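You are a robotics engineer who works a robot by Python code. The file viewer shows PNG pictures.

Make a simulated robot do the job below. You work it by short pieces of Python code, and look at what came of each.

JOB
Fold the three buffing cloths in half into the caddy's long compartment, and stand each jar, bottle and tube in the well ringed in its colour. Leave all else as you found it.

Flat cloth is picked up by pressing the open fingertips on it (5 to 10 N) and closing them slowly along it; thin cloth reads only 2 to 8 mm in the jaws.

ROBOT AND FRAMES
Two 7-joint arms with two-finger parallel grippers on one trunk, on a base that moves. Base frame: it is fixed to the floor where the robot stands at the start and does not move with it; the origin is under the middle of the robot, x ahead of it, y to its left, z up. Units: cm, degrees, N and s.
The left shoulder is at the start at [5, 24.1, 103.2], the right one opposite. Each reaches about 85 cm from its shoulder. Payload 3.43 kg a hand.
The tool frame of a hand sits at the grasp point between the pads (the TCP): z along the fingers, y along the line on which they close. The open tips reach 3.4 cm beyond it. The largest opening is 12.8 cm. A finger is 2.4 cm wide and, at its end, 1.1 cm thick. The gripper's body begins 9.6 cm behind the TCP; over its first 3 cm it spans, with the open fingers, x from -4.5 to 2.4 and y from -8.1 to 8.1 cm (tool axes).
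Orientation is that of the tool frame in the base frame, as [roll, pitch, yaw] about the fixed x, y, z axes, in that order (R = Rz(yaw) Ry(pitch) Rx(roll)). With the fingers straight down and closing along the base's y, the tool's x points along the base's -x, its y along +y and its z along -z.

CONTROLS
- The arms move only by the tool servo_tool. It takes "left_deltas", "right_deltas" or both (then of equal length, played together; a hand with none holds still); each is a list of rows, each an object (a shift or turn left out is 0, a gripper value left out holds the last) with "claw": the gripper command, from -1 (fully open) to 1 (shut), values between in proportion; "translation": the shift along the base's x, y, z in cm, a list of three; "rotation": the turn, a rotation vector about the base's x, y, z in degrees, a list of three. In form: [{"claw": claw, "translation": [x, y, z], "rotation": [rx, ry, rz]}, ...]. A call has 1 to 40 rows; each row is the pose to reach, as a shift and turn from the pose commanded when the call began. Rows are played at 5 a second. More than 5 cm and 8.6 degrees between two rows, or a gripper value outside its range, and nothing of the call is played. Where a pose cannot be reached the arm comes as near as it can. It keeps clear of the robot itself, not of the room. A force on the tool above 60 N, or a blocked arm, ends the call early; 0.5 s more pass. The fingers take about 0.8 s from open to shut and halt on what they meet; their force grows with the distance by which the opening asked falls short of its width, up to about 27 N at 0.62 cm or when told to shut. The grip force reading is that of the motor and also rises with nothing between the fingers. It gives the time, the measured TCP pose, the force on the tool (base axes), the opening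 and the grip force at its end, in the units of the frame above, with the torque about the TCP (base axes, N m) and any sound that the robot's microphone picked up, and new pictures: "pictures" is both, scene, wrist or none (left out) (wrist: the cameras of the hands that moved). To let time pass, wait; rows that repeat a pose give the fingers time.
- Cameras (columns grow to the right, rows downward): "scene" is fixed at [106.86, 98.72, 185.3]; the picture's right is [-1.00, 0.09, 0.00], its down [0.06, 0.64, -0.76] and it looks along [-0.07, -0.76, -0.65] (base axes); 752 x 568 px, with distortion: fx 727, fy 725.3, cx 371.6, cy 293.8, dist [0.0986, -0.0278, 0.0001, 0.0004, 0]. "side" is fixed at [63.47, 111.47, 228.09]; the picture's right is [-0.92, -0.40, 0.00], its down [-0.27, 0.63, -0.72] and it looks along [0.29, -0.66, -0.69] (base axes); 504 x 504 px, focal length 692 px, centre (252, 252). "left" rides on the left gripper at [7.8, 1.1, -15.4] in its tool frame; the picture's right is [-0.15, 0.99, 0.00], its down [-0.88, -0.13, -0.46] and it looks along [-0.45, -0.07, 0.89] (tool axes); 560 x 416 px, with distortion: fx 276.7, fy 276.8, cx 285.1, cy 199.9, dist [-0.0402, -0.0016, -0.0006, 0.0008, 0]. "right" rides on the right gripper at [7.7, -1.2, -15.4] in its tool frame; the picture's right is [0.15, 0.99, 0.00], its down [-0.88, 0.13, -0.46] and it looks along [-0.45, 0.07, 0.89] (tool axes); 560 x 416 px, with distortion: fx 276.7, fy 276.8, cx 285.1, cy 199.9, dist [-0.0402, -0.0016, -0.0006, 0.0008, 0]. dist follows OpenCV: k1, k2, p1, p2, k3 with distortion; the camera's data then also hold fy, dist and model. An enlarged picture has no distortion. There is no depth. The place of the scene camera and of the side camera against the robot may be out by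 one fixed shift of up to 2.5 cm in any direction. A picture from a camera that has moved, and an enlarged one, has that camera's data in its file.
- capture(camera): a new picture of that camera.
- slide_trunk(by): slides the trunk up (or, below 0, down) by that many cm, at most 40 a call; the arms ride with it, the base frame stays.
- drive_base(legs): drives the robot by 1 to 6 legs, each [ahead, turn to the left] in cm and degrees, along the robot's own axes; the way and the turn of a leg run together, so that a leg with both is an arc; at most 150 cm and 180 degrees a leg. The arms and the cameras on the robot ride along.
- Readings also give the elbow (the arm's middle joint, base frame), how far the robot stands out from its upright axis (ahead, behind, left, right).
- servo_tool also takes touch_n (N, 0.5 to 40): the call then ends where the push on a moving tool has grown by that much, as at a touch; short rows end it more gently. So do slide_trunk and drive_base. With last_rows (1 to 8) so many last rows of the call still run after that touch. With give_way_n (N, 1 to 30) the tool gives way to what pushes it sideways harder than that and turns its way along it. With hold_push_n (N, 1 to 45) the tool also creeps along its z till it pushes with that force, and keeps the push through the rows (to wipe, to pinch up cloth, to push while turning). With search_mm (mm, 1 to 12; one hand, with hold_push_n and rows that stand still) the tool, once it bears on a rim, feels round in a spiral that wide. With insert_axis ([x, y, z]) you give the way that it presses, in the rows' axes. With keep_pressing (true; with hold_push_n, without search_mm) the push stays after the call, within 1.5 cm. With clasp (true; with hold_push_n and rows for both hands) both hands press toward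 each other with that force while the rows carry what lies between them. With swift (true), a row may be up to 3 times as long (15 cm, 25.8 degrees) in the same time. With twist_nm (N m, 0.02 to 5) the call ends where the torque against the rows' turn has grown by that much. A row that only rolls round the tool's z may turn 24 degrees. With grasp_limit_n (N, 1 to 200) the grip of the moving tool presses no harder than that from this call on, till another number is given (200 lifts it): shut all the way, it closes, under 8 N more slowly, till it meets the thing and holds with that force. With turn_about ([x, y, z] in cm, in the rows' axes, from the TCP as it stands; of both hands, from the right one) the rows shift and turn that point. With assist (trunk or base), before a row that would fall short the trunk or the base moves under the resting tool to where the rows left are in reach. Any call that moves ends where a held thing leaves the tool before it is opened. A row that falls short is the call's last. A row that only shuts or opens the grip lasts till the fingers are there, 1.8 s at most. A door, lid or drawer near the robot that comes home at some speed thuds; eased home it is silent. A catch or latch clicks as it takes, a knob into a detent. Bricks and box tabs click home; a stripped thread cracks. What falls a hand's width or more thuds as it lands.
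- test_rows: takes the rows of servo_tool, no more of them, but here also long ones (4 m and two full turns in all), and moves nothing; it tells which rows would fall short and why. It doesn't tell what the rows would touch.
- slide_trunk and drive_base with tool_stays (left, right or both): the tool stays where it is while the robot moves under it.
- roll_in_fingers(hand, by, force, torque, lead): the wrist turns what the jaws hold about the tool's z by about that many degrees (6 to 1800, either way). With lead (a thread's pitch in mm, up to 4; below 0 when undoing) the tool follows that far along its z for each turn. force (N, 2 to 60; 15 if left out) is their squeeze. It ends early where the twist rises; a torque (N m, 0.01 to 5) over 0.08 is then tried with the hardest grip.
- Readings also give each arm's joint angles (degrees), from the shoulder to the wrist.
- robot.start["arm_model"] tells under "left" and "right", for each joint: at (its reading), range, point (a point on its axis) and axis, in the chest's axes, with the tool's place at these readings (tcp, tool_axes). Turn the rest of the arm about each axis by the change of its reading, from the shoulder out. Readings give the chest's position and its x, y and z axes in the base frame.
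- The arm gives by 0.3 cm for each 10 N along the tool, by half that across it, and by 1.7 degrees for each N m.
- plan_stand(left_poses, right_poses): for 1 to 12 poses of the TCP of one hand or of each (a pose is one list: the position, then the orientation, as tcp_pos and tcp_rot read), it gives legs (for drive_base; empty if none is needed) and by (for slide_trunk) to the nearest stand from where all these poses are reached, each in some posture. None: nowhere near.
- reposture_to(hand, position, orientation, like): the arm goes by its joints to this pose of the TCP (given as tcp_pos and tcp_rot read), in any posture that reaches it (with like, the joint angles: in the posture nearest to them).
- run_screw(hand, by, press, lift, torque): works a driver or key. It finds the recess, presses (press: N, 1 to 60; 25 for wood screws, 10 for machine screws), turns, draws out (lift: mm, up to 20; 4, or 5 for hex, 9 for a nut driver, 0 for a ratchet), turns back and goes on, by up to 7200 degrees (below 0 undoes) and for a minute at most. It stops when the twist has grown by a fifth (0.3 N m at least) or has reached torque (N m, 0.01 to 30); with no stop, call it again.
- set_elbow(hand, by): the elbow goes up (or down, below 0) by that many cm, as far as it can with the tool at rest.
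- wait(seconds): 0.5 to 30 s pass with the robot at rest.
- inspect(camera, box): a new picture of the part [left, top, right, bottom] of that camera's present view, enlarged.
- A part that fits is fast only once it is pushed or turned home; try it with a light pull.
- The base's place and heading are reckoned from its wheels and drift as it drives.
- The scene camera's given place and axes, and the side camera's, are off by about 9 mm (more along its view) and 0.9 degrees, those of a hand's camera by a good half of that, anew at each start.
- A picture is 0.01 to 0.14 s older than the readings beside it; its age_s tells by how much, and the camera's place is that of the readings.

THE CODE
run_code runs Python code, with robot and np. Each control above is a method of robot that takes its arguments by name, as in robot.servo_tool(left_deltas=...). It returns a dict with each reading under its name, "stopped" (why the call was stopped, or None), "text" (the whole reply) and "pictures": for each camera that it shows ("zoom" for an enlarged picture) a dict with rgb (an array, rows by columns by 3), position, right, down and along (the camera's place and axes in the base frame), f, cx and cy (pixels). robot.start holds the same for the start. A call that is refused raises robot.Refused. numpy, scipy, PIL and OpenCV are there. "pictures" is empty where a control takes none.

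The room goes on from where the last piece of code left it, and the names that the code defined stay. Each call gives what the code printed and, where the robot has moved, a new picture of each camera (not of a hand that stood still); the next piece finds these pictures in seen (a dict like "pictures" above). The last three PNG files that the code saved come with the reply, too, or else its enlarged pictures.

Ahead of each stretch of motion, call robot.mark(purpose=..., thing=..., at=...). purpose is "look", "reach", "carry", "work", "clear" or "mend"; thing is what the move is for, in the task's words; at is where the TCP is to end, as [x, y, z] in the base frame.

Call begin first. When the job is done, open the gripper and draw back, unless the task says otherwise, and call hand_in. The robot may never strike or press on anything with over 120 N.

Request:
begin()

```text
The code runs in /workdir/runs/start0.
clock: 0.0
left_tcp_pos: [43.4, 7.62, 94.64]
left_tcp_rot: [-180.0, 0.1, 180.0]
left_contact_force: [0.0, 0.0, 0.0]
left_ft_torque: [0.0, 0.0, 0.0]
left_finger_gap: 12.8
left_grasp_force: 0.0
left_joint angles: [109.9, 24.4, -88.1, 94.4, -71.0, 98.4, -108.3]
left_elbow: [32.3, 35.1, 113.2]
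right_tcp_pos: [37.02, -23.84, 95.5]
right_tcp_rot: [-180.0, 0.0, 180.0]
right_contact_force: [0.0, 0.0, 0.0]
right_ft_torque: [0.0, 0.0, 0.0]
right_finger_gap: 12.8
right_grasp_force: 0.1
right_joint angles: [125.2, 55.7, -100.5, 115.9, -64.1, 98.3, -119.7]
right_elbow: [20.8, -48.6, 113.9]
trunk travel left (down, up): [-20.3, 19.8]
robot x, y, heading: [0.16, -0.3, -0.1]
stands out: [48.0, 28.0, 41.0, 55.0]
chest position: [0.0, -0.0, 103.21]
chest axes: [[1.0, 0.0, 0.0], [0.0, 1.0, 0.0], [0.0, 0.0, 1.0]]
at 0 s; pictures: scene, right, left, side
```

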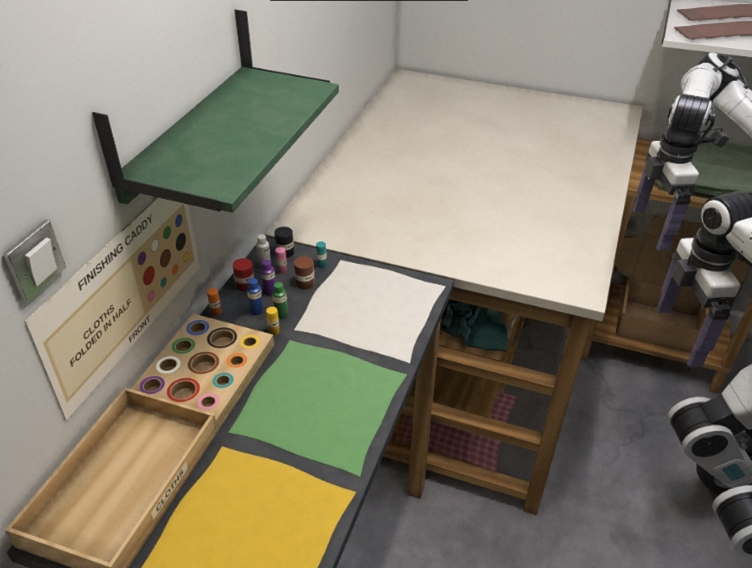

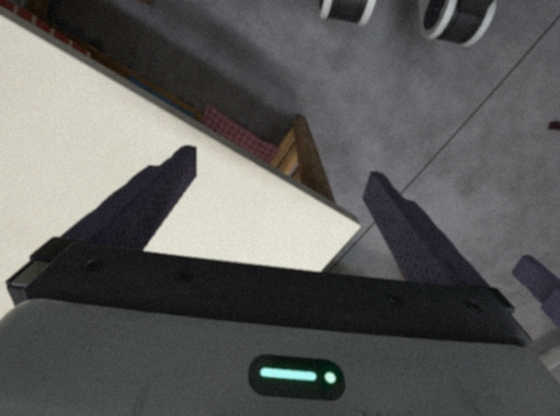

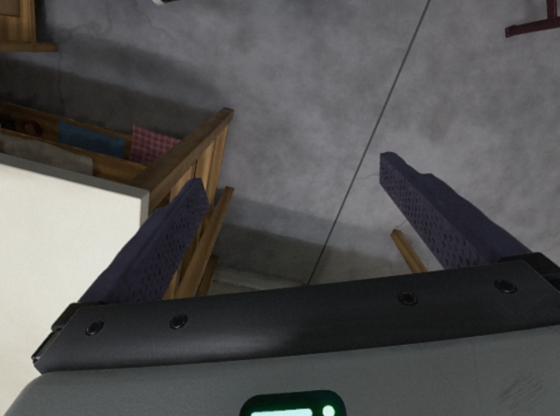

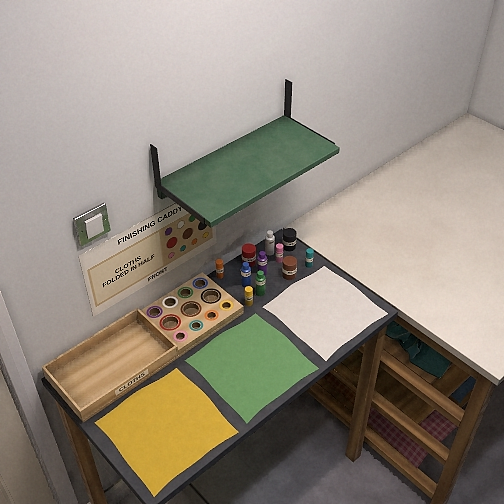

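```python
import json, os
from PIL import Image
print(os.getcwd())
print(robot.start.keys())
for k,v in robot.start['pictures'].items():
    print(k,{a:(b if a!='rgb' else b.shape) for a,b in v.items()})
print(robot.start['arm_model'])
z1=robot.inspect(camera='scene',box=[180,205,350,345])
z2=robot.inspect(camera='scene',box=[110,300,290,440])
z3=robot.inspect(camera='scene',box=[10,180,220,430])
for z in (z1,z2,z3):
    print({a:(b if a!='rgb' else b.shape) for a,b in z['pictures']['zoom'].items()})
print(z1['text'])
```

```text
/workdir/runs/start0
dict_keys(['stopped', 'text', 'clock', 'left_tcp_pos', 'left_tcp_rot', 'left_contact_force', 'left_ft_torque', 'left_finger_gap', 'left_grasp_force', 'left_joint angles', 'left_elbow', 'right_tcp_pos', 'right_tcp_rot', 'right_contact_force', 'right_ft_torque', 'right_finger_gap', 'right_grasp_force', 'right_joint angles', 'right_elbow', 'trunk travel left (down, up)', 'robot x, y, heading', 'stands out', 'chest position', 'chest axes', 'pictures', 'arm_model'])
scene {'position': array([106.86,  98.72, 185.3 ]), 'right': array([-0.9961,  0.088 ,  0.    ]), 'down': array([ 0.0569,  0.6438, -0.763 ]), 'along': array([-0.0671, -0.7601, -0.6464]), 'f': 727.0, 'cx': 371.6, 'cy': 293.8, 'fy': 725.3, 'dist': array([ 0.0986, -0.0278,  0.0001,  0.0004,  0.    ]), 'model': 'radial', 'age_s': 0.045, 'rgb': (568, 752, 3)}
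right {'position': array([ 29.21, -25.05, 110.89]), 'right': array([-1.465e-01,  9.893e-01, -3.000e-04]), 'down': array([0.8804, 0.1305, 0.4559]), 'along': array([ 0.451 ,  0.0666, -0.89  ]), 'f': 276.7, 'cx': 285.1, 'cy': 199.9, 'fy': 276.8, 'dist': array([-0.0402, -0.0016, -0.0006,  0.0008,  0.    ]), 'model': 'radial', 'age_s': 0.027, 'rgb': (416, 560, 3)}
left {'position': array([ 35.63,   8.69, 110.02]), 'right': array([ 1.455e-01,  9.894e-01, -4.000e-04]), 'down': array([ 0.8795, -0.1291,  0.458 ]), 'along': array([ 0.453 , -0.0669, -0.889 ]), 'f': 276.7, 'cx': 285.1, 'cy': 199.9, 'fy': 276.8, 'dist': array([-0.0402, -0.0016, -0.0006,  0.0008,  0.    ]), 'model': 'radial', 'age_s': 0.035, 'rgb': (416, 560, 3)}
side {'position': array([ 63.47, 111.47, 228.09]), 'right': array([-0.9177, -0.3973,  0.    ]), 'down': array([-0.2743,  0.6335, -0.7235]), 'along': array([ 0.2875, -0.6639, -0.6903]), 'f': 692.4, 'cx': 252.0, 'cy': 252.0, 'age_s': 0.089, 'rgb': (504, 504, 3)}
{'left': {'at': [109.95, 24.43, -88.14, 94.44, -71.03, 98.4, -108.25], 'range': [[-66.0, 170.0], [-23.0, 147.0], [-147.0, 147.0], [2.0, 144.0], [-164.0, 164.0], [-115.0, 115.0], [-172.0, 172.0]], 'point': [[5.0, 17.67, 0.0], [5.0, 24.11, 0.0], [12.96, 27.96, 2.89], [32.29, 35.12, 9.97], [37.03, 26.78, 12.03], [43.35, 7.62, 15.03], [43.36, 7.62, 9.53]], 'axis': [[0.0, -1.0, 0.0], [-0.3412, 0.0, 0.94], [-0.8558, -0.4136, -0.3106], [0.3536, -0.0295, -0.9349], [-0.3101, 0.9393, -0.1469], [0.9495, 0.3137, 0.0016], [-0.0018, 0.0004, 1.0]], 'slides': [False, False, False, False, False, False, False], 'tcp': [43.4, 7.62, -8.57], 'tool_axes': [[-1.0, -0.0005, -0.0018], [-0.0005, 1.0, -0.0004], [0.0018, -0.0004, -1.0]]}, 'right': {'at': [125.18, 55.73, -100.55, 115.93, -64.15, 98.31, -119.72], 'range': [[-66.0, 170.0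], [-23.0, 147.0], [-147.0, 147.0], [2.0, 144.0], [-164.0, 164.0], [-115.0, 115.0], [-172.0, 172.0]], 'point': [[5.0, -17.68, 0.0], [5.0, -24.12, 0.0], [9.28, -31.8, 3.02], [20.81, -48.63, 10.69], [27.02, -41.38, 12.94], [37.03, -23.85, 15.89], [37.03, -23.85, 10.39]], 'axis': [[0.0, -1.0, 0.0], [0.5761, 0.0, -0.8174], [0.4603, -0.8264, 0.3244], [-0.4428, 0.1031, 0.8907], [0.4908, 0.8592, 0.1445], [-0.8684, 0.4959, 0.0005], [-0.0004, 0.0003, -1.0]], 'slides': [False, False, False, False, False, False, False], 'tcp': [37.02, -23.84, -7.71], 'tool_axes': [[-1.0, 0.0002, 0.0004], [0.0002, 1.0, 0.0003], [-0.0004, 0.0003, -1.0]]}}
{'position': array([106.86,  98.72, 185.3 ]), 'right': array([-0.9961,  0.088 ,  0.    ]), 'down': array([ 0.0569,  0.6438, -0.763 ]), 'along': array([-0.0671, -0.7601, -0.6464]), 'f': 2942.3, 'cx': 804.7, 'cy': 359.6, 'age_s': 0.045, 'rgb': (567, 752, 3)}
{'position': array([106.86,  98.72, 185.3 ]), 'right': array([-0.9961,  0.088 ,  0.    ]), 'down': array([ 0.0569,  0.6438, -0.763 ]), 'along': array([-0.0671, -0.7601, -0.6464]), 'f': 2950.9, 'cx': 1065.6, 'cy': -24.9, 'age_s': 0.045, 'rgb': (567, 752, 3)}
{'position': array([106.86,  98.72, 185.3 ]), 'right': array([-0.9961,  0.088 ,  0.    ]), 'down': array([ 0.0569,  0.6438, -0.763 ]), 'along': array([-0.0671, -0.7601, -0.6464]), 'f': 1656.9, 'cx': 875.4, 'cy': 258.2, 'age_s': 0.045, 'rgb': (567, 752, 3)}
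4.05 times; it has an f, cx and cy of its own
at 0 s; pictures: 002_zoom.png, 003_zoom.png, 004_zoom.png
```

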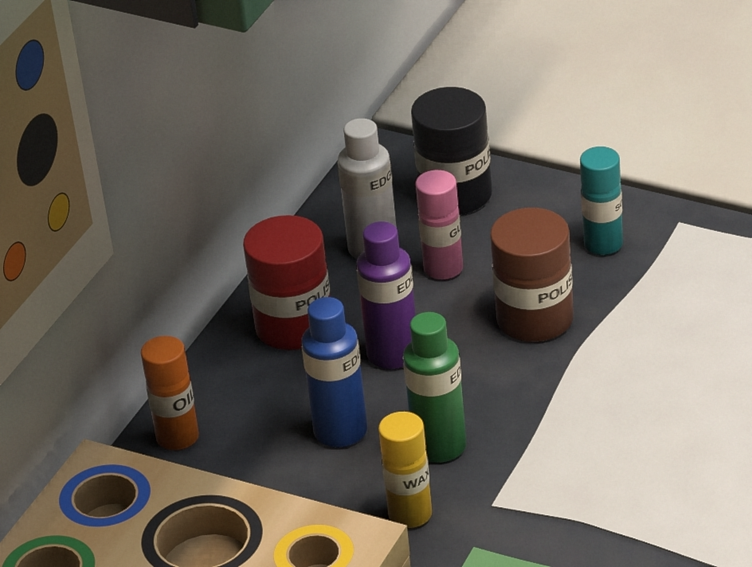

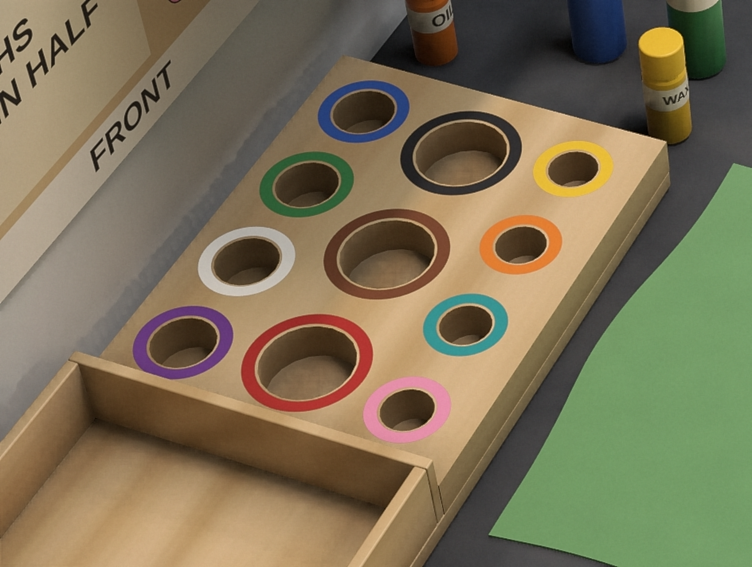

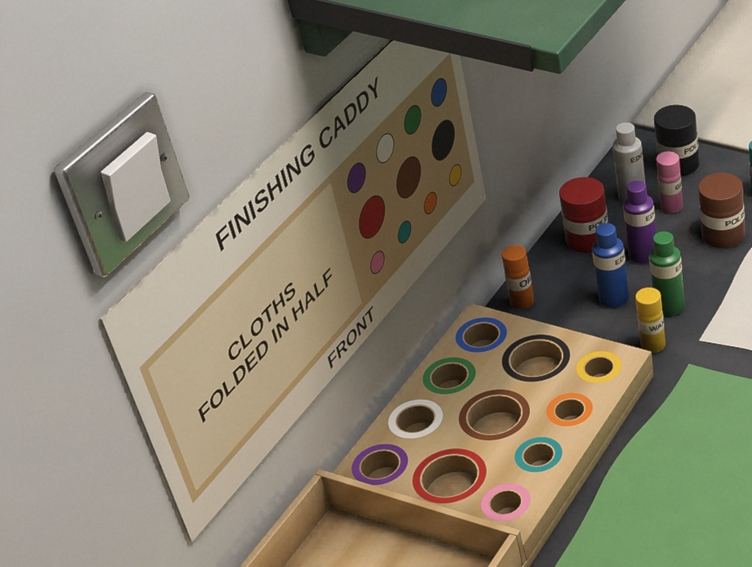

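```python
s1=robot.inspect(camera='side',box=[205,212,325,320])
s2=robot.inspect(camera='side',box=[130,260,255,365])
s3=robot.inspect(camera='side',box=[30,250,400,504])
Z={'z1':z1,'z2':z2,'z3':z3,'s1':s1,'s2':s2,'s3':s3}
Z={k:v['pictures']['zoom'] for k,v in Z.items()}
for k in ('s1','s2','s3'):
    print({a:(b if a!='rgb' else b.shape) for a,b in Z[k].items()})
```

```text
{'position': array([ 63.47, 111.47, 228.09]), 'right': array([-0.9177, -0.3973,  0.    ]), 'down': array([-0.2743,  0.6335, -0.7235]), 'along': array([ 0.2875, -0.6639, -0.6903]), 'f': 2907.9, 'cx': 197.4, 'cy': 193.2, 'age_s': 0.089, 'rgb': (504, 504, 3)}
{'position': array([ 63.47, 111.47, 228.09]), 'right': array([-0.9177, -0.3973,  0.    ]), 'down': array([-0.2743,  0.6335, -0.7235]), 'along': array([ 0.2875, -0.6639, -0.6903]), 'f': 2791.6, 'cx': 491.9, 'cy': 8.1, 'age_s': 0.089, 'rgb': (504, 504, 3)}
{'position': array([ 63.47, 111.47, 228.09]), 'right': array([-0.9177, -0.3973,  0.    ]), 'down': array([-0.2743,  0.6335, -0.7235]), 'along': array([ 0.2875, -0.6639, -0.6903]), 'f': 943.1, 'cx': 302.4, 'cy': 160.7, 'age_s': 0.089, 'rgb': (504, 504, 3)}
at 0 s; pictures: 005_zoom.png, 006_zoom.png, 007_zoom.png
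```

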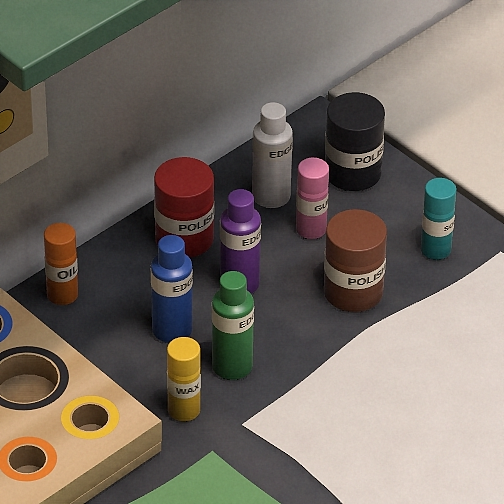

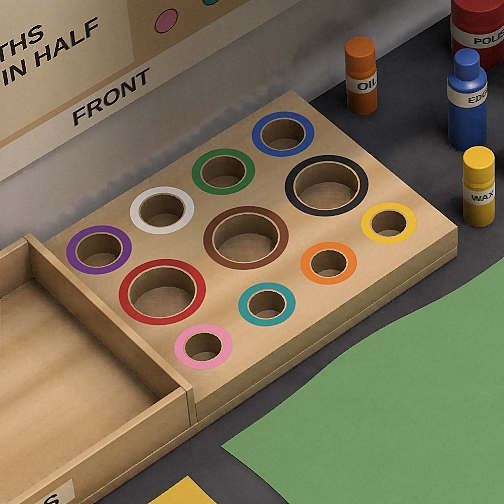

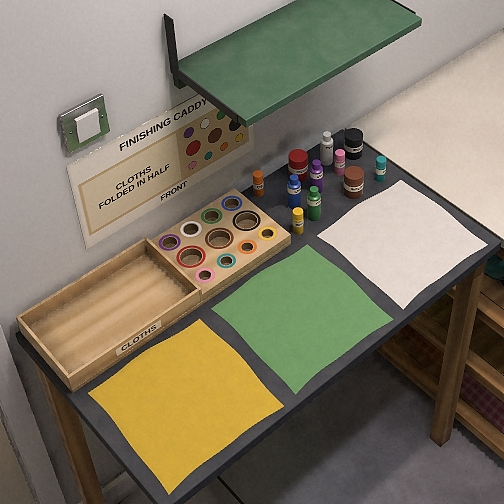

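```python
import cv2
from scipy.spatial.transform import Rotation as Rot
from scipy.optimize import least_squares
np.set_printoptions(precision=2,suppress=True,linewidth=160)
def ray(c,u,v):
    fy=c.get('fy',c['f'])
    if c.get('dist') is not None:
        K=np.array([[c['f'],0,c['cx']],[0,fy,c['cy']],[0,0,1.]])
        x,y=cv2.undistortPoints(np.array([[[u,v]]],float),K,np.array(c['dist'],float))[0,0]
    else:
        x=(u-c['cx'])/c['f']; y=(v-c['cy'])/fy
    d=np.array(c['along'])+x*np.array(c['right'])+y*np.array(c['down'])
    return np.array(c['position'],float), d/np.linalg.norm(d)
def proj(c,P):
    P=np.atleast_2d(np.array(P,float))-np.array(c['position'])
    X=P@np.array(c['right']);Y=P@np.array(c['down']);Zz=P@np.array(c['along'])
    x=X/Zz;y=Y/Zz
    if c.get('dist') is not None:
        k1,k2,p1,p2,k3=c['dist']; r2=x*x+y*y; s=1+k1*r2+k2*r2**2+k3*r2**3
        x,y=x*s+2*p1*x*y+p2*(r2+2*x*x), y*s+p1*(r2+2*y*y)+2*p2*x*y
    return np.stack([c['cx']+c['f']*x,c['cy']+c.get('fy',c['f'])*y],-1).squeeze()
def tri(*obs):
    A=np.zeros((3,3));b=np.zeros(3);R=[]
    for c,u,v in obs:
        o,d=ray(c,u,v);M=np.eye(3)-np.outer(d,d);A+=M;b+=M@o;R.append((M,o))
    p=np.linalg.solve(A,b)
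    return p,max(np.linalg.norm(M@(p-o)) for M,o in R)
def onz(c,u,v,z):
    o,d=ray(c,u,v);return o+d*(z-o[2])/d[2]
S0=robot.start['pictures']
sc=S0['scene'];sd=S0['side']
tops={'orange':((164,350),(60,235)),'red':((284,240),(184,178)),'white':((361,128),(273,112)),'black':((449,108),(355,112)),'pink':((436,181),(313,168)),'teal':((600,158),(440,189)),'brown':((531,232),(356,230)),'purple':((381,232),(240,199)),'blue':((326,308),(171,245)),'green':((428,323),(232,281)),'yellow':((401,425),(183,349))}
for k,(a,b) in tops.items():
    print(k,*tri((Z['z1'],*a),(Z['s1'],*b)))
wells={'blue':((363,111),(283,134)),'green':((306,184),(223,172)),'white':((246,261),(162,210)),'purple':((183,342),(99,250)),'black':((461,153),(326,185)),'brown':((387,253),(246,237)),'red':((307,362),(162,292)),'yellow':((573,169),(389,223)),'orange':((521,244),(328,263)),'teal':((466,324),(267,304)),'pink':((407,410),(203,346))}
for k,(a,b) in wells.items():
    print('well',k,*tri((Z['z2'],*a),(Z['s2'],*b)))
pts={'white1':((sc,341,261),(Z['s3'],400,181)),'white2':((sc,445,285),(Z['s3'],487,244)),'white3':((sc,409,363),(Z['s3'],403,308)),'white4':((Z['z1'],493,506),(Z['s1'],243,425)),
'green1':((Z['z1'],473,548),(Z['s1'],212,452)),'green2':((sc,406,375),(Z['s3'],393,319)),'green3':((sc,360,474),(Z['s3'],295,392)),'green4':((Z['z2'],489,536),(Z['s2'],221,446)),
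'yel1':((sc,222,447),(Z['s3'],199,320)),'yel2':((sc,355,492),(Z['s3'],283,406)),
'caddyA':((sc,8,531),(Z['s3'],17,317)),'caddyB':((Z['z2'],74,354),(Z['s2'],29,234)),'caddyC':((Z['z2'],432,461),(Z['s2'],192,389)),'blockD':((Z['z2'],667,142),(Z['s2'],457,226)),'blockE':((Z['z2'],345,56),(Z['s2'],292,91)),
'shelf1':((sc,233,204),(sd,212,217)),'shelf2':((sc,339,85),(sd,339,147)),'shelf3':((sc,245,68),(sd,287,117)),'shelf4':((sc,122,173),(sd,161,181)),
'tablecorner':((sc,453,281),(sd,397,314)),'wtable_far':((sc,398,69),(sd,471,114)),'switch':((sc,41,260),(sd,94,226))}
for k,o in pts.items(): print(k,*tri(*o))
```

```text
orange [127.72 -12.84  92.31] 1.0045109738745144
red [122.35 -21.31  92.19] 0.9685291683577055
white [118.38 -27.54  94.51] 0.957314197943747
black [114.01 -32.16  92.25] 0.9482408412449433
pink [114.69 -25.98  91.96] 0.960373810113904
teal [106.08 -27.98  91.45] 0.9288698312013658
brown [109.88 -21.94  91.42] 0.8908229052911123
purple [117.22 -19.02  94.14] 0.942179736157357
blue [119.77 -13.35  93.99] 0.963823817151824
green [114.87 -12.18  93.66] 0.9421247648032753
yellow [116.3   -7.47  91.25] 0.9833613796975734
well blue [130.44  -5.94  89.22] 1.0412715043138663
well green [132.57  -1.08  89.28] 1.0599573546635106
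well white [134.76   3.58  89.18] 1.0521317106801946
well purple [136.85   8.46  89.3 ] 1.0731756459665218
well black [125.78  -3.21  88.7 ] 0.9928594142301027
well brown [128.67   3.08  88.64] 1.0253097071718693
well red [131.55   9.54  88.66] 1.0638630077538815
well yellow [120.61  -2.3   88.07] 0.9958223924379224
well orange [122.74   2.69  88.29] 1.0130585393848208
well teal [124.95   7.32  88.1 ] 1.0288623635822356
well pink [127.2   12.03  87.93] 1.01575087703648
white1 [101.85 -29.33  85.47] 0.9473076570970381
white2 [ 79.91 -20.35  84.3 ] 0.9138807392992363
white3 [90.48  0.55 82.58] 0.795752890054464
white4 [112.37  -8.44  84.67] 1.0010094442384623
green1 [113.36  -5.53  84.62] 1.0328247317709247
green2 [91.43  3.61 82.43] 0.8493503773080966
green3 [101.99  25.87  82.87] 0.9348818297871487
green4 [123.96  16.17  84.1 ] 1.0376016700092257
yel1 [124.78  19.43  84.28] 1.1428764758642806
yel2 [103.03  28.76  82.01] 0.995550753650532
caddyA [151.82  36.75  91.78] 0.989253930975042
caddyB [140.77  10.49  91.18] 1.04423856456051
caddyC [125.6   16.33  89.36] 1.0775289836503066
blockD [116.28  -3.94  87.95] 0.9510121340889857
blockE [131.57  -9.63  89.54] 1.033409580002897
shelf1 [119.38   5.32 125.01] 0.030520970334349282
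shelf2 [101.28 -30.99 126.33] 0.3866530532540802
shelf3 [118.66 -38.65 126.62] 0.7307753325073614
shelf4 [135.03   0.93 127.95] 0.563678328809194
tablecorner [ 77.65 -22.09  83.56] 1.1845910996427562
wtable_far [  77.66 -126.95   86.95] 1.1209088861559977
switch [142.76  18.54 125.54] 0.6990562742305253
at 0 s; pictures: none, as the robot has not moved
```

```python
def zoom(cam,box):
    return robot.inspect(camera=cam,box=list(box))['pictures']['zoom']
Z['hands']=zoom('scene',[560,130,752,380])
Z['base']=zoom('scene',[480,300,752,568])
Z['sleft']=zoom('side',[0,280,230,504])
print(onz(sc,603,313,85),onz(sc,643,105,85),onz(sc,398,69,85),onz(sc,453,281,84),onz(sc,531,514,0),onz(sc,414,497,0),onz(sd,353,460,0))
```

```text
[49.74 -8.97 85.  ] [  7.64 -99.54  85.  ] [  77.56 -133.66   85.  ] [ 78.14 -23.17  84.  ] [ 50.62 -17.36   0.  ] [ 83.36 -25.62   0.  ] [ 81.37 -22.11   0.  ]
at 0 s; pictures: 008_zoom.png, 009_zoom.png, 010_zoom.png
```

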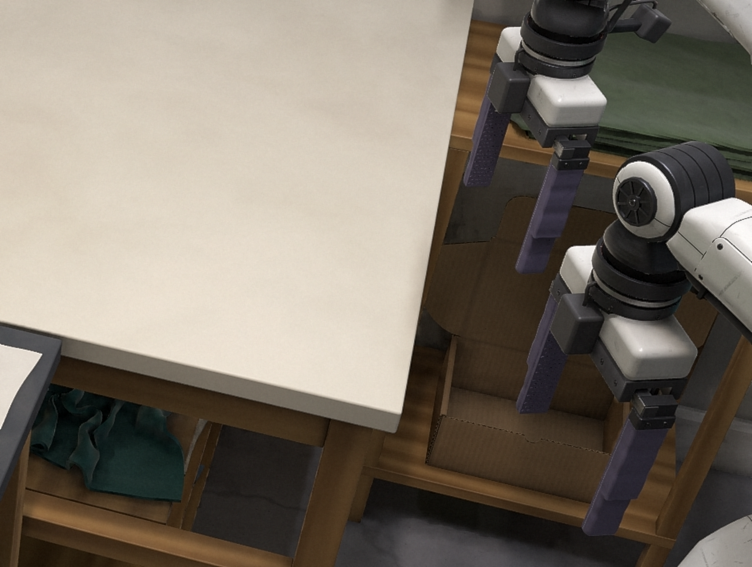

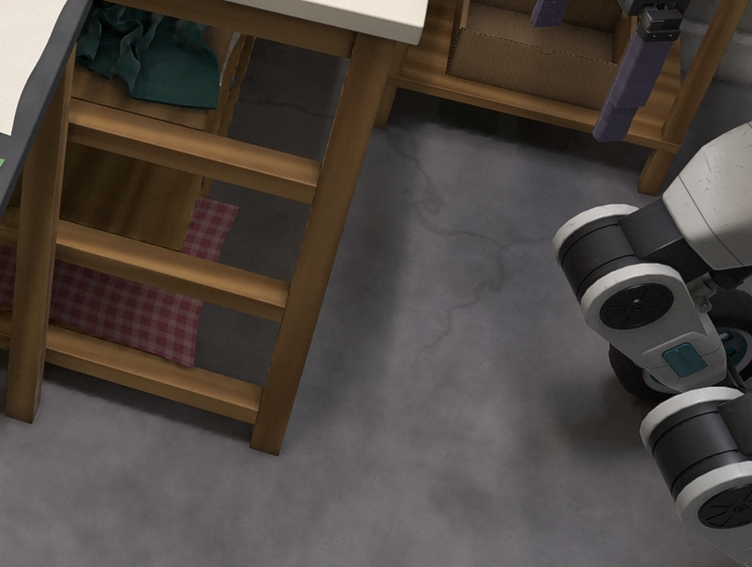

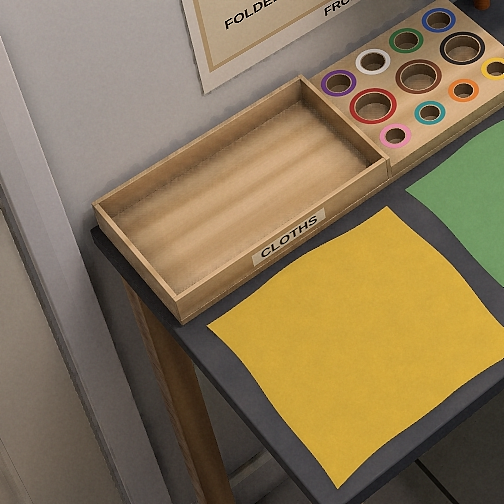

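```python
from scipy.ndimage import map_coordinates, gaussian_filter
def samp(img,uv):
    return np.stack([map_coordinates(img[...,k].astype(float),[uv[...,1],uv[...,0]],order=1,mode='nearest') for k in range(3)],-1)
def fit_circle_plane(c,ctr,r0,dr=0.25,n=72,iters=3,mask=None):
    """fit horizontal circle at height ctr[2] to the strongest colour edge near r0"""
    ctr=np.array(ctr,float);r=r0
    for it in range(iters):
        th=np.linspace(0,2*np.pi,n,endpoint=False);rs=np.linspace(r-dr,r+dr,41)
        P=ctr+np.stack([np.outer(np.cos(th),rs),np.outer(np.sin(th),rs),np.zeros((n,41))],-1)
        uv=proj(c,P.reshape(-1,3)).reshape(n,41,2)
        I=samp(c['rgb'],uv);g=np.linalg.norm(np.gradient(gaussian_filter(I,(0.0,1.0,0)),axis=1),axis=-1)
        j=g[:,2:-2].argmax(1)+2
        w=np.array([ (g[i,j[i]-2:j[i]+3]**2*rs[j[i]-2:j[i]+3]).sum()/((g[i,j[i]-2:j[i]+3]**2).sum()+1e-9) for i in range(n)])
        E=ctr[:2]+np.stack([np.cos(th)*w,np.sin(th)*w],-1)
        if mask is not None: E=E[mask(th)]
        s=least_squares(lambda p:np.linalg.norm(E-p[:2],axis=1)-p[2],[*ctr[:2],r],loss='cauchy',f_scale=0.03)
        ctr[:2]=s.x[:2];r=s.x[2];dr=max(dr*0.7,0.12)
    return ctr,r,np.median(abs(s.fun))
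kind={'blue':'b','green':'b','white':'b','purple':'b','black':'j','brown':'j','red':'j','yellow':'t','orange':'t','teal':'t','pink':'t'}
Rout={'b':2.25,'j':2.95,'t':1.95}
ringpx={}
for k,(a,b) in wells.items():
    o=[]
    for c,uv in ((Z['z2'],a),(Z['s2'],b)):
        ct,r,e=fit_circle_plane(c,onz(c,*uv,88.5),Rout[kind[k]],dr=0.3)
        o.append(proj(c,ct)); print(k,ct,round(r,3),round(e,3),o[-1],end=' | ')
    ringpx[k]=o;print()
```

```text
blue [131.38  -8.02  88.5 ] 2.186 0.013 [363.16 110.89] | blue [129.89  -5.5   88.5 ] 2.163 0.008 [282.55 133.52] | 
green [133.57  -3.19  88.5 ] 2.186 0.014 [306.25 183.63] | green [132.04  -0.7   88.5 ] 2.167 0.009 [222.9  171.11] | 
white [135.76   1.64  88.5 ] 2.184 0.014 [246.15 260.47] | white [134.19   4.1   88.5 ] 2.16 0.007 [161.61 209.68] | 
purple [137.95   6.45  88.5 ] 2.181 0.015 [182.64 341.6 ] | purple [136.35   8.89  88.5 ] 2.165 0.008 [ 98.53 249.24] | 
black [126.51  -4.71  88.5 ] 2.866 0.017 [460.74 152.02] | black [125.01  -2.34  88.5 ] 2.839 0.008 [326.16 184.95] | 
brown [129.43   1.72  88.5 ] 2.868 0.016 [386.6  252.95] | brown [127.88   4.05  88.5 ] 2.844 0.007 [245.53 237.07] | 
red [132.35   8.14  88.5 ] 2.865 0.015 [306.7  361.66] | red [130.75  10.44  88.5 ] 2.843 0.007 [161.9  291.17] | 
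yellow [121.17  -3.14  88.5 ] 1.886 0.012 [572.78 168.12] | yellow [119.67  -0.9   88.5 ] 1.871 0.015 [388.53 222.83] | 
orange [123.37   1.67  88.5 ] 1.892 0.013 [520.36 243.92] | orange [121.84   3.89  88.5 ] 1.882 0.007 [328.19 262.62] | 
teal [125.56   6.49  88.5 ] 1.882 0.008 [465.11 324.12] | teal [123.99   8.68  88.5 ] 1.871 0.008 [266.4  303.74] | 
pink [127.74  11.29  88.5 ] 1.877 0.013 [406.75 408.84] | pink [126.13  13.47  88.5 ] 1.862 0.016 [203.04 345.99] |
at 0 s; pictures: none, as the robot has not moved
```

```python
def adj(c,dp,dr):
    R=Rot.from_rotvec(np.radians(dr)).as_matrix();d=dict(c)
    d['position']=np.array(c['position'])+dp
    for k in('right','down','along'): d[k]=R@np.array(c[k])
    return d
def isscene(c): return abs(c['position'][2]-185.3)<0.01
# check finger tips
H=Z['hands']
for nm,P in (('Rm',[37.02,-23.84-6.4,92.1]),('Rp',[37.02,-23.84+7.5,92.1]),('Lm',[43.4,7.62-6.4,91.24]),('Lp',[43.4,7.62+7.5,91.24])):
    print(nm,proj(H,P))
tipobs=[([37.02,-23.84-6.4,92.1],(476,185)),([37.02,-23.84+7.5,92.1],(530,272)),([43.4,7.62-6.4,91.24],(532,413)),([43.4,7.62+7.5,91.24],(599,534))]
groups={}
for k in wells: groups['w'+k]=('ring',[(Z['z2'],*ringpx[k][0]),(Z['s2'],*ringpx[k][1])])
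for k,(a,b) in tops.items(): groups['t'+k]=('top'+kind[k],[(Z['z1'],*a),(Z['s1'],*b)])
for k,o in pts.items():
    g='cloth' if k[:3] in('whi','gre','yel') else 'shelf' if k.startswith('shelf') else 'rim' if k.startswith('caddy') else 'ring' if k.startswith('block') else k
    groups[k]=(g,list(o))
groups['leg']=('floor',[(Z['base'],33,422),(Z['s3'],445,447)])
names=list(groups);gn=sorted(set(g for g,_ in groups.values()))
P0=np.array([tri(*groups[k][1])[0] for k in names])
z0=[np.mean([P0[i,2] for i,k in enumerate(names) if groups[k][0]==g]) for g in gn]
def unpack(x):
    sh=x[12:15];cal={True:(x[0:3]+sh,x[3:6]),False:(x[6:9]+sh,x[9:12])}
    zs=dict(zip(gn,x[15:15+len(gn)]));zs['floor']=0
    XY=x[15+len(gn):].reshape(-1,2)
    return cal,zs,{k:np.array([*XY[i],zs[groups[k][0]]]) for i,k in enumerate(names)}
def res(x):
    cal,zs,P=unpack(x);r=[x[0:3]/0.6,x[3:6]/0.55,x[6:9]/0.6,x[9:12]/0.55,x[12:15]/1.2]
    for k in names:
        for c,u,v in groups[k][1]:
            s=0.4 if k[0]=='w' and groups[k][0]=='ring' else 1.2
            if k=='leg': s=3
            r.append((proj(adj(c,*cal[isscene(c)]),P[k])-[u,v])/s)
    for Pt,uv in tipobs: r.append((proj(adj(H,*cal[True]),Pt)-uv)/2.5)
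    return np.concatenate(r)
x0=np.concatenate([np.zeros(15),z0,P0[:,:2].ravel()])
s=least_squares(res,x0,loss='soft_l1')
cal,zs,PP=unpack(s.x);print(cal,s.x[12:15]);print({k:round(v,2) for k,v in zs.items()})
for k in names: print(k,PP[k],[np.round(proj(adj(c,*cal[isscene(c)]),PP[k])-[u,v],1) for c,u,v in groups[k][1]])
for Pt,uv in tipobs: print(proj(adj(H,*cal[True]),Pt)-uv)
```

```text
Rm [467.5  209.04]
Rp [522.02 295.42]
Lm [526.16 435.44]
Lp [595.58 556.39]
{True: (array([ 0.5 ,  0.16, -0.45]), array([0.89, 0.42, 0.42])), False: (array([ 0.38, -0.03, -1.05]), array([ 0.01, -0.21, -0.11]))} [ 0.39  0.06 -0.65]
{'cloth': np.float64(79.9), 'floor': 0, 'rim': np.float64(84.74), 'ring': np.float64(83.14), 'shelf': np.float64(121.92), 'switch': np.float64(120.11), 'tablecorner': np.float64(79.68), 'topb': np.float64(88.54), 'topj': np.float64(86.2), 'topt': np.float64(86.18), 'wtable_far': np.float64(78.27)}
wblue [132.72  -9.43  83.14] [array([-0.1, -0.1]), array([0.1, 0.1])]
wgreen [134.95  -4.49  83.14] [array([-0.,  0.]), array([0.1, 0. ])]
wwhite [137.19   0.44  83.14] [array([-0.,  0.]), array([ 0., -0.])]
wpurple [139.43   5.38  83.14] [array([-0.1,  0.1]), array([ 0.1, -0.1])]
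wblack [127.68  -6.15  83.14] [array([-0., -0.]), array([0. , 0.1])]
wbrown [130.67   0.43  83.14] [array([-0., -0.]), array([0., 0.])]
wred [133.65   7.01  83.14] [array([0., 0.]), array([-0., -0.])]
wyellow [122.17  -4.63  83.14] [array([ 0.1, -0. ]), array([-0.1,  0. ])]
worange [124.42   0.29  83.14] [array([-0., -0.]), array([0. , 0.1])]
wteal [126.66   5.23  83.14] [array([ 0., -0.]), array([-0.,  0.])]
wpink [128.89  10.16  83.14] [array([ 0.1, -0. ]), array([-0.1, -0. ])]
torange [129.96 -16.74  86.18] [array([0.2, 0.2]), array([-0.2, -0.4])]
tred [124.33 -25.34  86.2 ] [array([ 0.1, -0.2]), array([-0.2,  0.1])]
twhite [120.25 -31.87  88.54] [array([0.2, 0.2]), array([-0.2, -0.3])]
tblack [115.7  -36.61  86.2 ] [array([-0.2,  0.2]), array([ 0.3, -0. ])]
tpink [116.33 -29.92  86.18] [array([0. , 0.2]), array([ 0. , -0.2])]
tteal [107.32 -31.39  86.18] [array([ 0.1, -0. ]), array([-0.2, -0. ])]
tbrown [111.21 -25.13  86.2 ] [array([-0.3, -0.5]), array([0.2, 0.9])]
tpurple [118.92 -22.68  88.54] [array([-0. ,  0.2]), array([ 0.1, -0.2])]
tblue [121.51 -16.68  88.54] [array([0.3, 0.2]), array([-0.3, -0.4])]
tgreen [116.36 -15.14  88.54] [array([0.1, 0.2]), array([ 0. , -0.3])]
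tyellow [117.79 -10.17  86.18] [array([0.1, 0.4]), array([ 0. , -0.5])]
white1 [102.97 -32.86  79.9 ] [array([-0.3,  0.1]), array([0.3, 0.1])]
white2 [ 80.36 -22.48  79.9 ] [array([-0.5,  0.6]), array([ 0.5, -0.2])]
white3 [91.05  0.25 79.9 ] [array([-0. , -0.7]), array([-0.2,  0.6])]
white4 [113.62 -10.64  79.9 ] [array([ 0.1, -0.2]), array([-0.1,  0.2])]
green1 [114.63  -7.63  79.9 ] [array([0.2, 0.2]), array([-0.2, -0.4])]
green2 [92.    3.46 79.9 ] [array([ 0.1, -0.5]), array([-0.3,  0.3])]
green3 [102.65  25.58  79.9 ] [array([-0.8,  0.2]), array([0.9, 0.2])]
green4 [125.32  14.97  79.9 ] [array([-0.1, -0.4]), array([-0.1,  0.6])]
yel1 [126.21  18.15  79.9 ] [array([0.1, 0.4]), array([ 0.1, -0.4])]
yel2 [103.6   29.04  79.9 ] [array([-0.1,  0.2]), array([ 0.2, -0.2])]
caddyA [155.52  34.22  84.74] [array([-0.4, -0.5]), array([0.3, 0.9])]
caddyB [143.66   7.23  84.74] [array([ 0.1, -0.1]), array([-0.3,  0.1])]
caddyC [127.2   14.64  84.74] [array([0.2, 0.7]), array([ 0.1, -1.4])]
blockD [117.66  -6.16  83.14] [array([-0.2, -0.5]), array([0. , 0.8])]
blockE [134.01 -13.54  83.14] [array([0.1, 0. ]), array([-0.2, -0.1])]
shelf1 [120.41   4.46 121.92] [array([-0.1, -1.4]), array([-0.1,  4.7])]
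shelf2 [102.44 -35.05 121.92] [array([-0.5, -0.4]), array([0.5, 1. ])]
shelf3 [120.65 -43.49 121.92] [array([ 0.5, -0.2]), array([-0.8, -0.2])]
shelf4 [138.33  -4.71 121.92] [array([-0.5,  0.8]), array([ 1.6, -0.4])]
tablecorner [ 78.12 -23.9   79.68] [array([0.4, 0.8]), array([-0.1, -1.6])]
wtable_far [  78.16 -138.33   78.27] [array([0.2, 0.3]), array([-0.2, -0.4])]
switch [146.21  14.64 120.11] [array([0.2, 0.2]), array([-0.3, -0.6])]
leg [ 81.6  -20.91   0.  ] [array([ 1.2, -0.5]), array([-3.4, -0.1])]
[-0.07  0.76]
[-0.53  0.69]
[-0.23 -0.56]
[ 0.6 -0.4]
at 0 s; pictures: none, as the robot has not moved
```

```python
def C(c):
    return adj(c,*cal[isscene(c)])
d=PP['wpurple']-PP['wblue']+PP['wpink']-PP['wyellow']; TH=np.degrees(np.arctan2(d[1],d[0]))-90;print('heading',TH)
O=np.array([*PP['wbrown'][:2],0.]);RT=Rot.from_euler('z',TH,degrees=True).as_matrix()
def toT(P): return (np.array(P,float)-O)@RT
def frT(P): return np.array(P,float)@RT.T+O
for k in names: print(k,toT(PP[k]))
print('robot',toT([0.16,-0.3,0]))
print('wt corner',toT(onz(C(Z['hands']),401,414,79)),toT(onz(C(Z['hands']),473,0,79)),'leg',toT(onz(C(Z['base']),279,455,0)))
print('knee R',[toT(onz(C(Z['base']),553,245,z)) for z in (30,40,50)],'knee L',[toT(onz(C(Z['base']),641,430,z)) for z in (30,40,50)])
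print('knee base',[(onz(C(Z['base']),553,245,z)) for z in (30,40,50)],[(onz(C(Z['base']),641,430,z)) for z in (30,40,50)])
print('tbl left front',toT(onz(C(Z['sleft']),315,500,79.8)),toT(onz(C(Z['sleft']),92,232,79.8)),toT(onz(C(Z['sleft']),380,490,79.8)))
def ortho(c,z,a0,a1,b0,b1,s=10,fr=None):
    fr=fr or frT
    A,B=np.meshgrid(np.arange(a1,a0,-1/s),np.arange(b1,b0,-1/s),indexing='ij')
    uv=proj(c,fr(np.stack([A.ravel(),B.ravel(),np.full(A.size,z)],-1))).reshape(*A.shape,2).astype(np.float32)
    return cv2.remap(c['rgb'],uv[...,0],uv[...,1],cv2.INTER_CUBIC)
def grid(im,a1,b1,a0,b0,s,step=10):
    im=im.copy()
    for a in np.arange(np.ceil(a0/step)*step,a1,step):
        y=int(round((a1-a)*s));cv2.line(im,(0,y),(im.shape[1],y),(0,255,255),1);cv2.putText(im,'%g'%a,(2,y-2),0,0.4,(255,0,0),1)
    for b in np.arange(np.ceil(b0/step)*step,b1,step):
        x=int(round((b1-b)*s));cv2.line(im,(x,0),(x,im.shape[0]),(0,255,255),1);cv2.putText(im,'%g'%b,(x+2,12),0,0.4,(255,0,0),1)
    return im
Image.fromarray(grid(ortho(C(Z['s3']),79.9,-50,20,-50,50),20,50,-50,-50,10)).save('o1.png')
Image.fromarray(grid(ortho(C(sd),0,-160,20,-100,100,4),20,100,-160,-100,4,20)).save('o2.png')
```

```text
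heading -24.415315942662033
wblue [ 5.94 -8.13 83.14]
wgreen [ 5.94 -2.71 83.14]
wwhite [ 5.94  2.71 83.14]
wpurple [ 5.94  8.13 83.14]
wblack [ 0.   -7.22 83.14]
wbrown [ 0.    0.   83.14]
wred [-0.    7.23 83.14]
wyellow [-5.64 -8.12 83.14]
worange [-5.63 -2.71 83.14]
wteal [-5.64  2.71 83.14]
wpink [-5.64  8.12 83.14]
torange [  6.45 -15.93  86.18]
tred [  4.88 -26.08  86.2 ]
twhite [  3.86 -33.72  88.54]
tblack [  1.68 -39.91  86.2 ]
tpink [ -0.51 -33.56  86.18]
tteal [ -8.1  -38.63  86.18]
tbrown [ -7.15 -31.31  86.2 ]
tpurple [ -1.14 -25.89  88.54]
tblue [ -1.26 -19.36  88.54]
tgreen [ -6.59 -20.09  88.54]
tyellow [ -7.34 -14.97  86.18]
white1 [-11.46 -41.76  79.9 ]
white2 [-36.34 -41.66  79.9 ]
white3 [-36.   -16.54  79.9 ]
white4 [-10.94 -17.13  79.9 ]
green1 [-11.28 -13.97  79.9 ]
green2 [-36.46 -13.23  79.9 ]
green3 [-35.91  11.32  79.9 ]
green4 [-10.88  11.03  79.9 ]
yel1 [-11.38  14.29  79.9 ]
yel2 [-36.47  14.86  79.9 ]
caddyA [ 8.67 41.04 84.74]
caddyB [ 9.02 11.56 84.74]
caddyC [-9.03 11.51 84.74]
blockD [ -9.12 -11.38  83.14]
blockE [  8.82 -11.34  83.14]
shelf1 [-11.01  -0.57 121.92]
shelf2 [-11.04 -43.98 121.92]
shelf3 [  9.03 -44.13 121.92]
shelf4 [  9.1   -1.51 121.92]
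tablecorner [-37.79 -43.87  79.68]
wtable_far [   9.55 -148.06   78.27]
switch [  8.29  19.36 120.11]
leg [-35.86 -39.71   0.  ]
robot [-118.53  -54.61    0.  ]
wt corner [-70.49 -45.89  79.  ] [ -70.27 -131.14   79.  ] leg [-68.3  -46.06   0.  ]
knee R [array([-94.73, -67.93,  30.  ]), array([-92.61, -58.37,  40.  ]), array([-90.49, -48.82,  50.  ])] knee L [array([-105.69,  -43.11,   30.  ]), array([-102.87,  -35.16,   40.  ]), array([-100.04,  -27.21,   50.  ])]
knee base [array([ 16.33, -22.26,  30.  ]), array([ 22.21, -14.44,  40.  ]), array([28.09, -6.62, 50.  ])] [array([16.6 ,  4.86, 30.  ]), array([22.46, 10.93, 40.  ]), array([28.33, 17.  , 50.  ])]
tbl left front [-35.63  42.23  79.8 ] [ 9.28 42.09 79.8 ] [-39.24  36.67  79.8 ]
at 0 s; pictures: o1.png, o2.png
```

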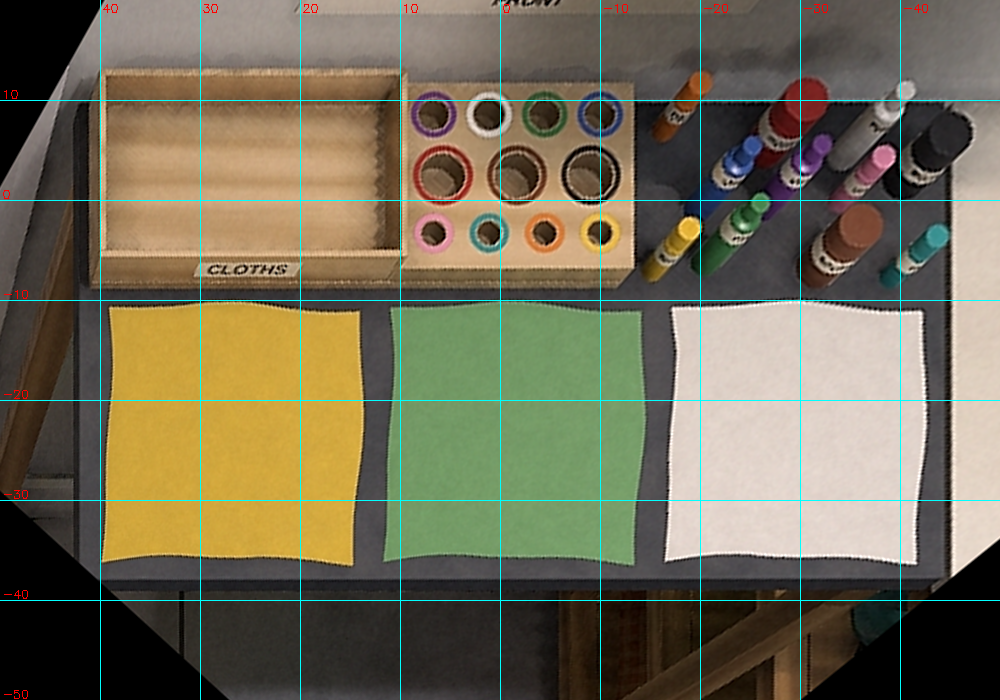

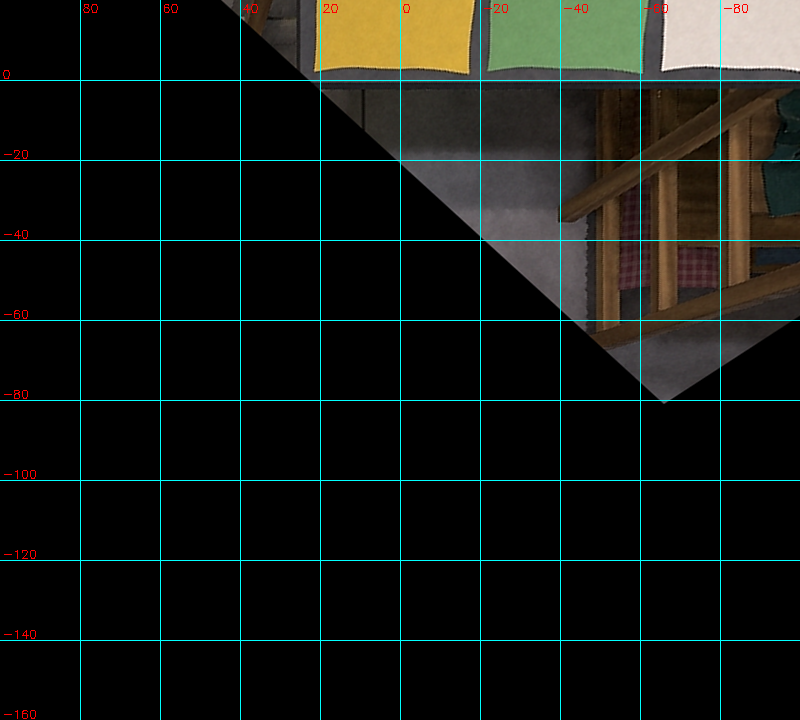

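```python
rc=S0['right'];lc=S0['left']
print('kneeR',tri((C(Z['base']),570,265),(rc,347,15)),'kneeL',tri((C(Z['base']),660,455),(rc,457,30)))
for uv in ((663,200),(700,147),(715,270)):
    print([onz(C(Z['base']),*uv,z) for z in (55,65,75)])
def orthoF(c,s=4):
    A,B=np.meshgrid(np.arange(20,-160,-1/s),np.arange(100,-100,-1/s),indexing='ij')
    P=frT(np.stack([A.ravel(),B.ravel(),np.zeros(A.size)],-1))
    uv=proj(c,P).reshape(*A.shape,2).astype(np.float32)
    im=cv2.remap(c['rgb'],uv[...,0],uv[...,1],cv2.INTER_CUBIC)
    d=P-c['position'];ok=(d@c['along'])/np.linalg.norm(d,axis=1)>0.55
    im[~ok.reshape(A.shape)]=0
    return grid(im,20,100,-160,-100,s,20)
Image.fromarray(np.hstack([orthoF(C(sc)),orthoF(lc)])).save('o1.png')
Z['shelf']=zoom('scene',[80,0,350,230]);Z['shelfs']=zoom('side',[130,70,350,260])
Image.fromarray(Z['shelf']['rgb']).save('o2.png');Image.fromarray(Z['shelfs']['rgb']).save('o3.png')
```

```text
kneeR (array([ 18.91, -13.05,  37.46]), np.float64(0.9254120314009114)) kneeL (array([18.29, 12.68, 37.28]), np.float64(1.7129037618486764))
[array([16.46, -7.98, 55.  ]), array([23.46,  0.25, 65.  ]), array([30.46,  8.48, 75.  ])]
[array([  8.76, -15.38,  55.  ]), array([16.36, -6.58, 65.  ]), array([23.95,  2.22, 75.  ])]
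[array([15.2 ,  1.84, 55.  ]), array([22.3 ,  9.31, 65.  ]), array([29.4 , 16.79, 75.  ])]
at 0 s; pictures: o1.png, o2.png, o3.png
```

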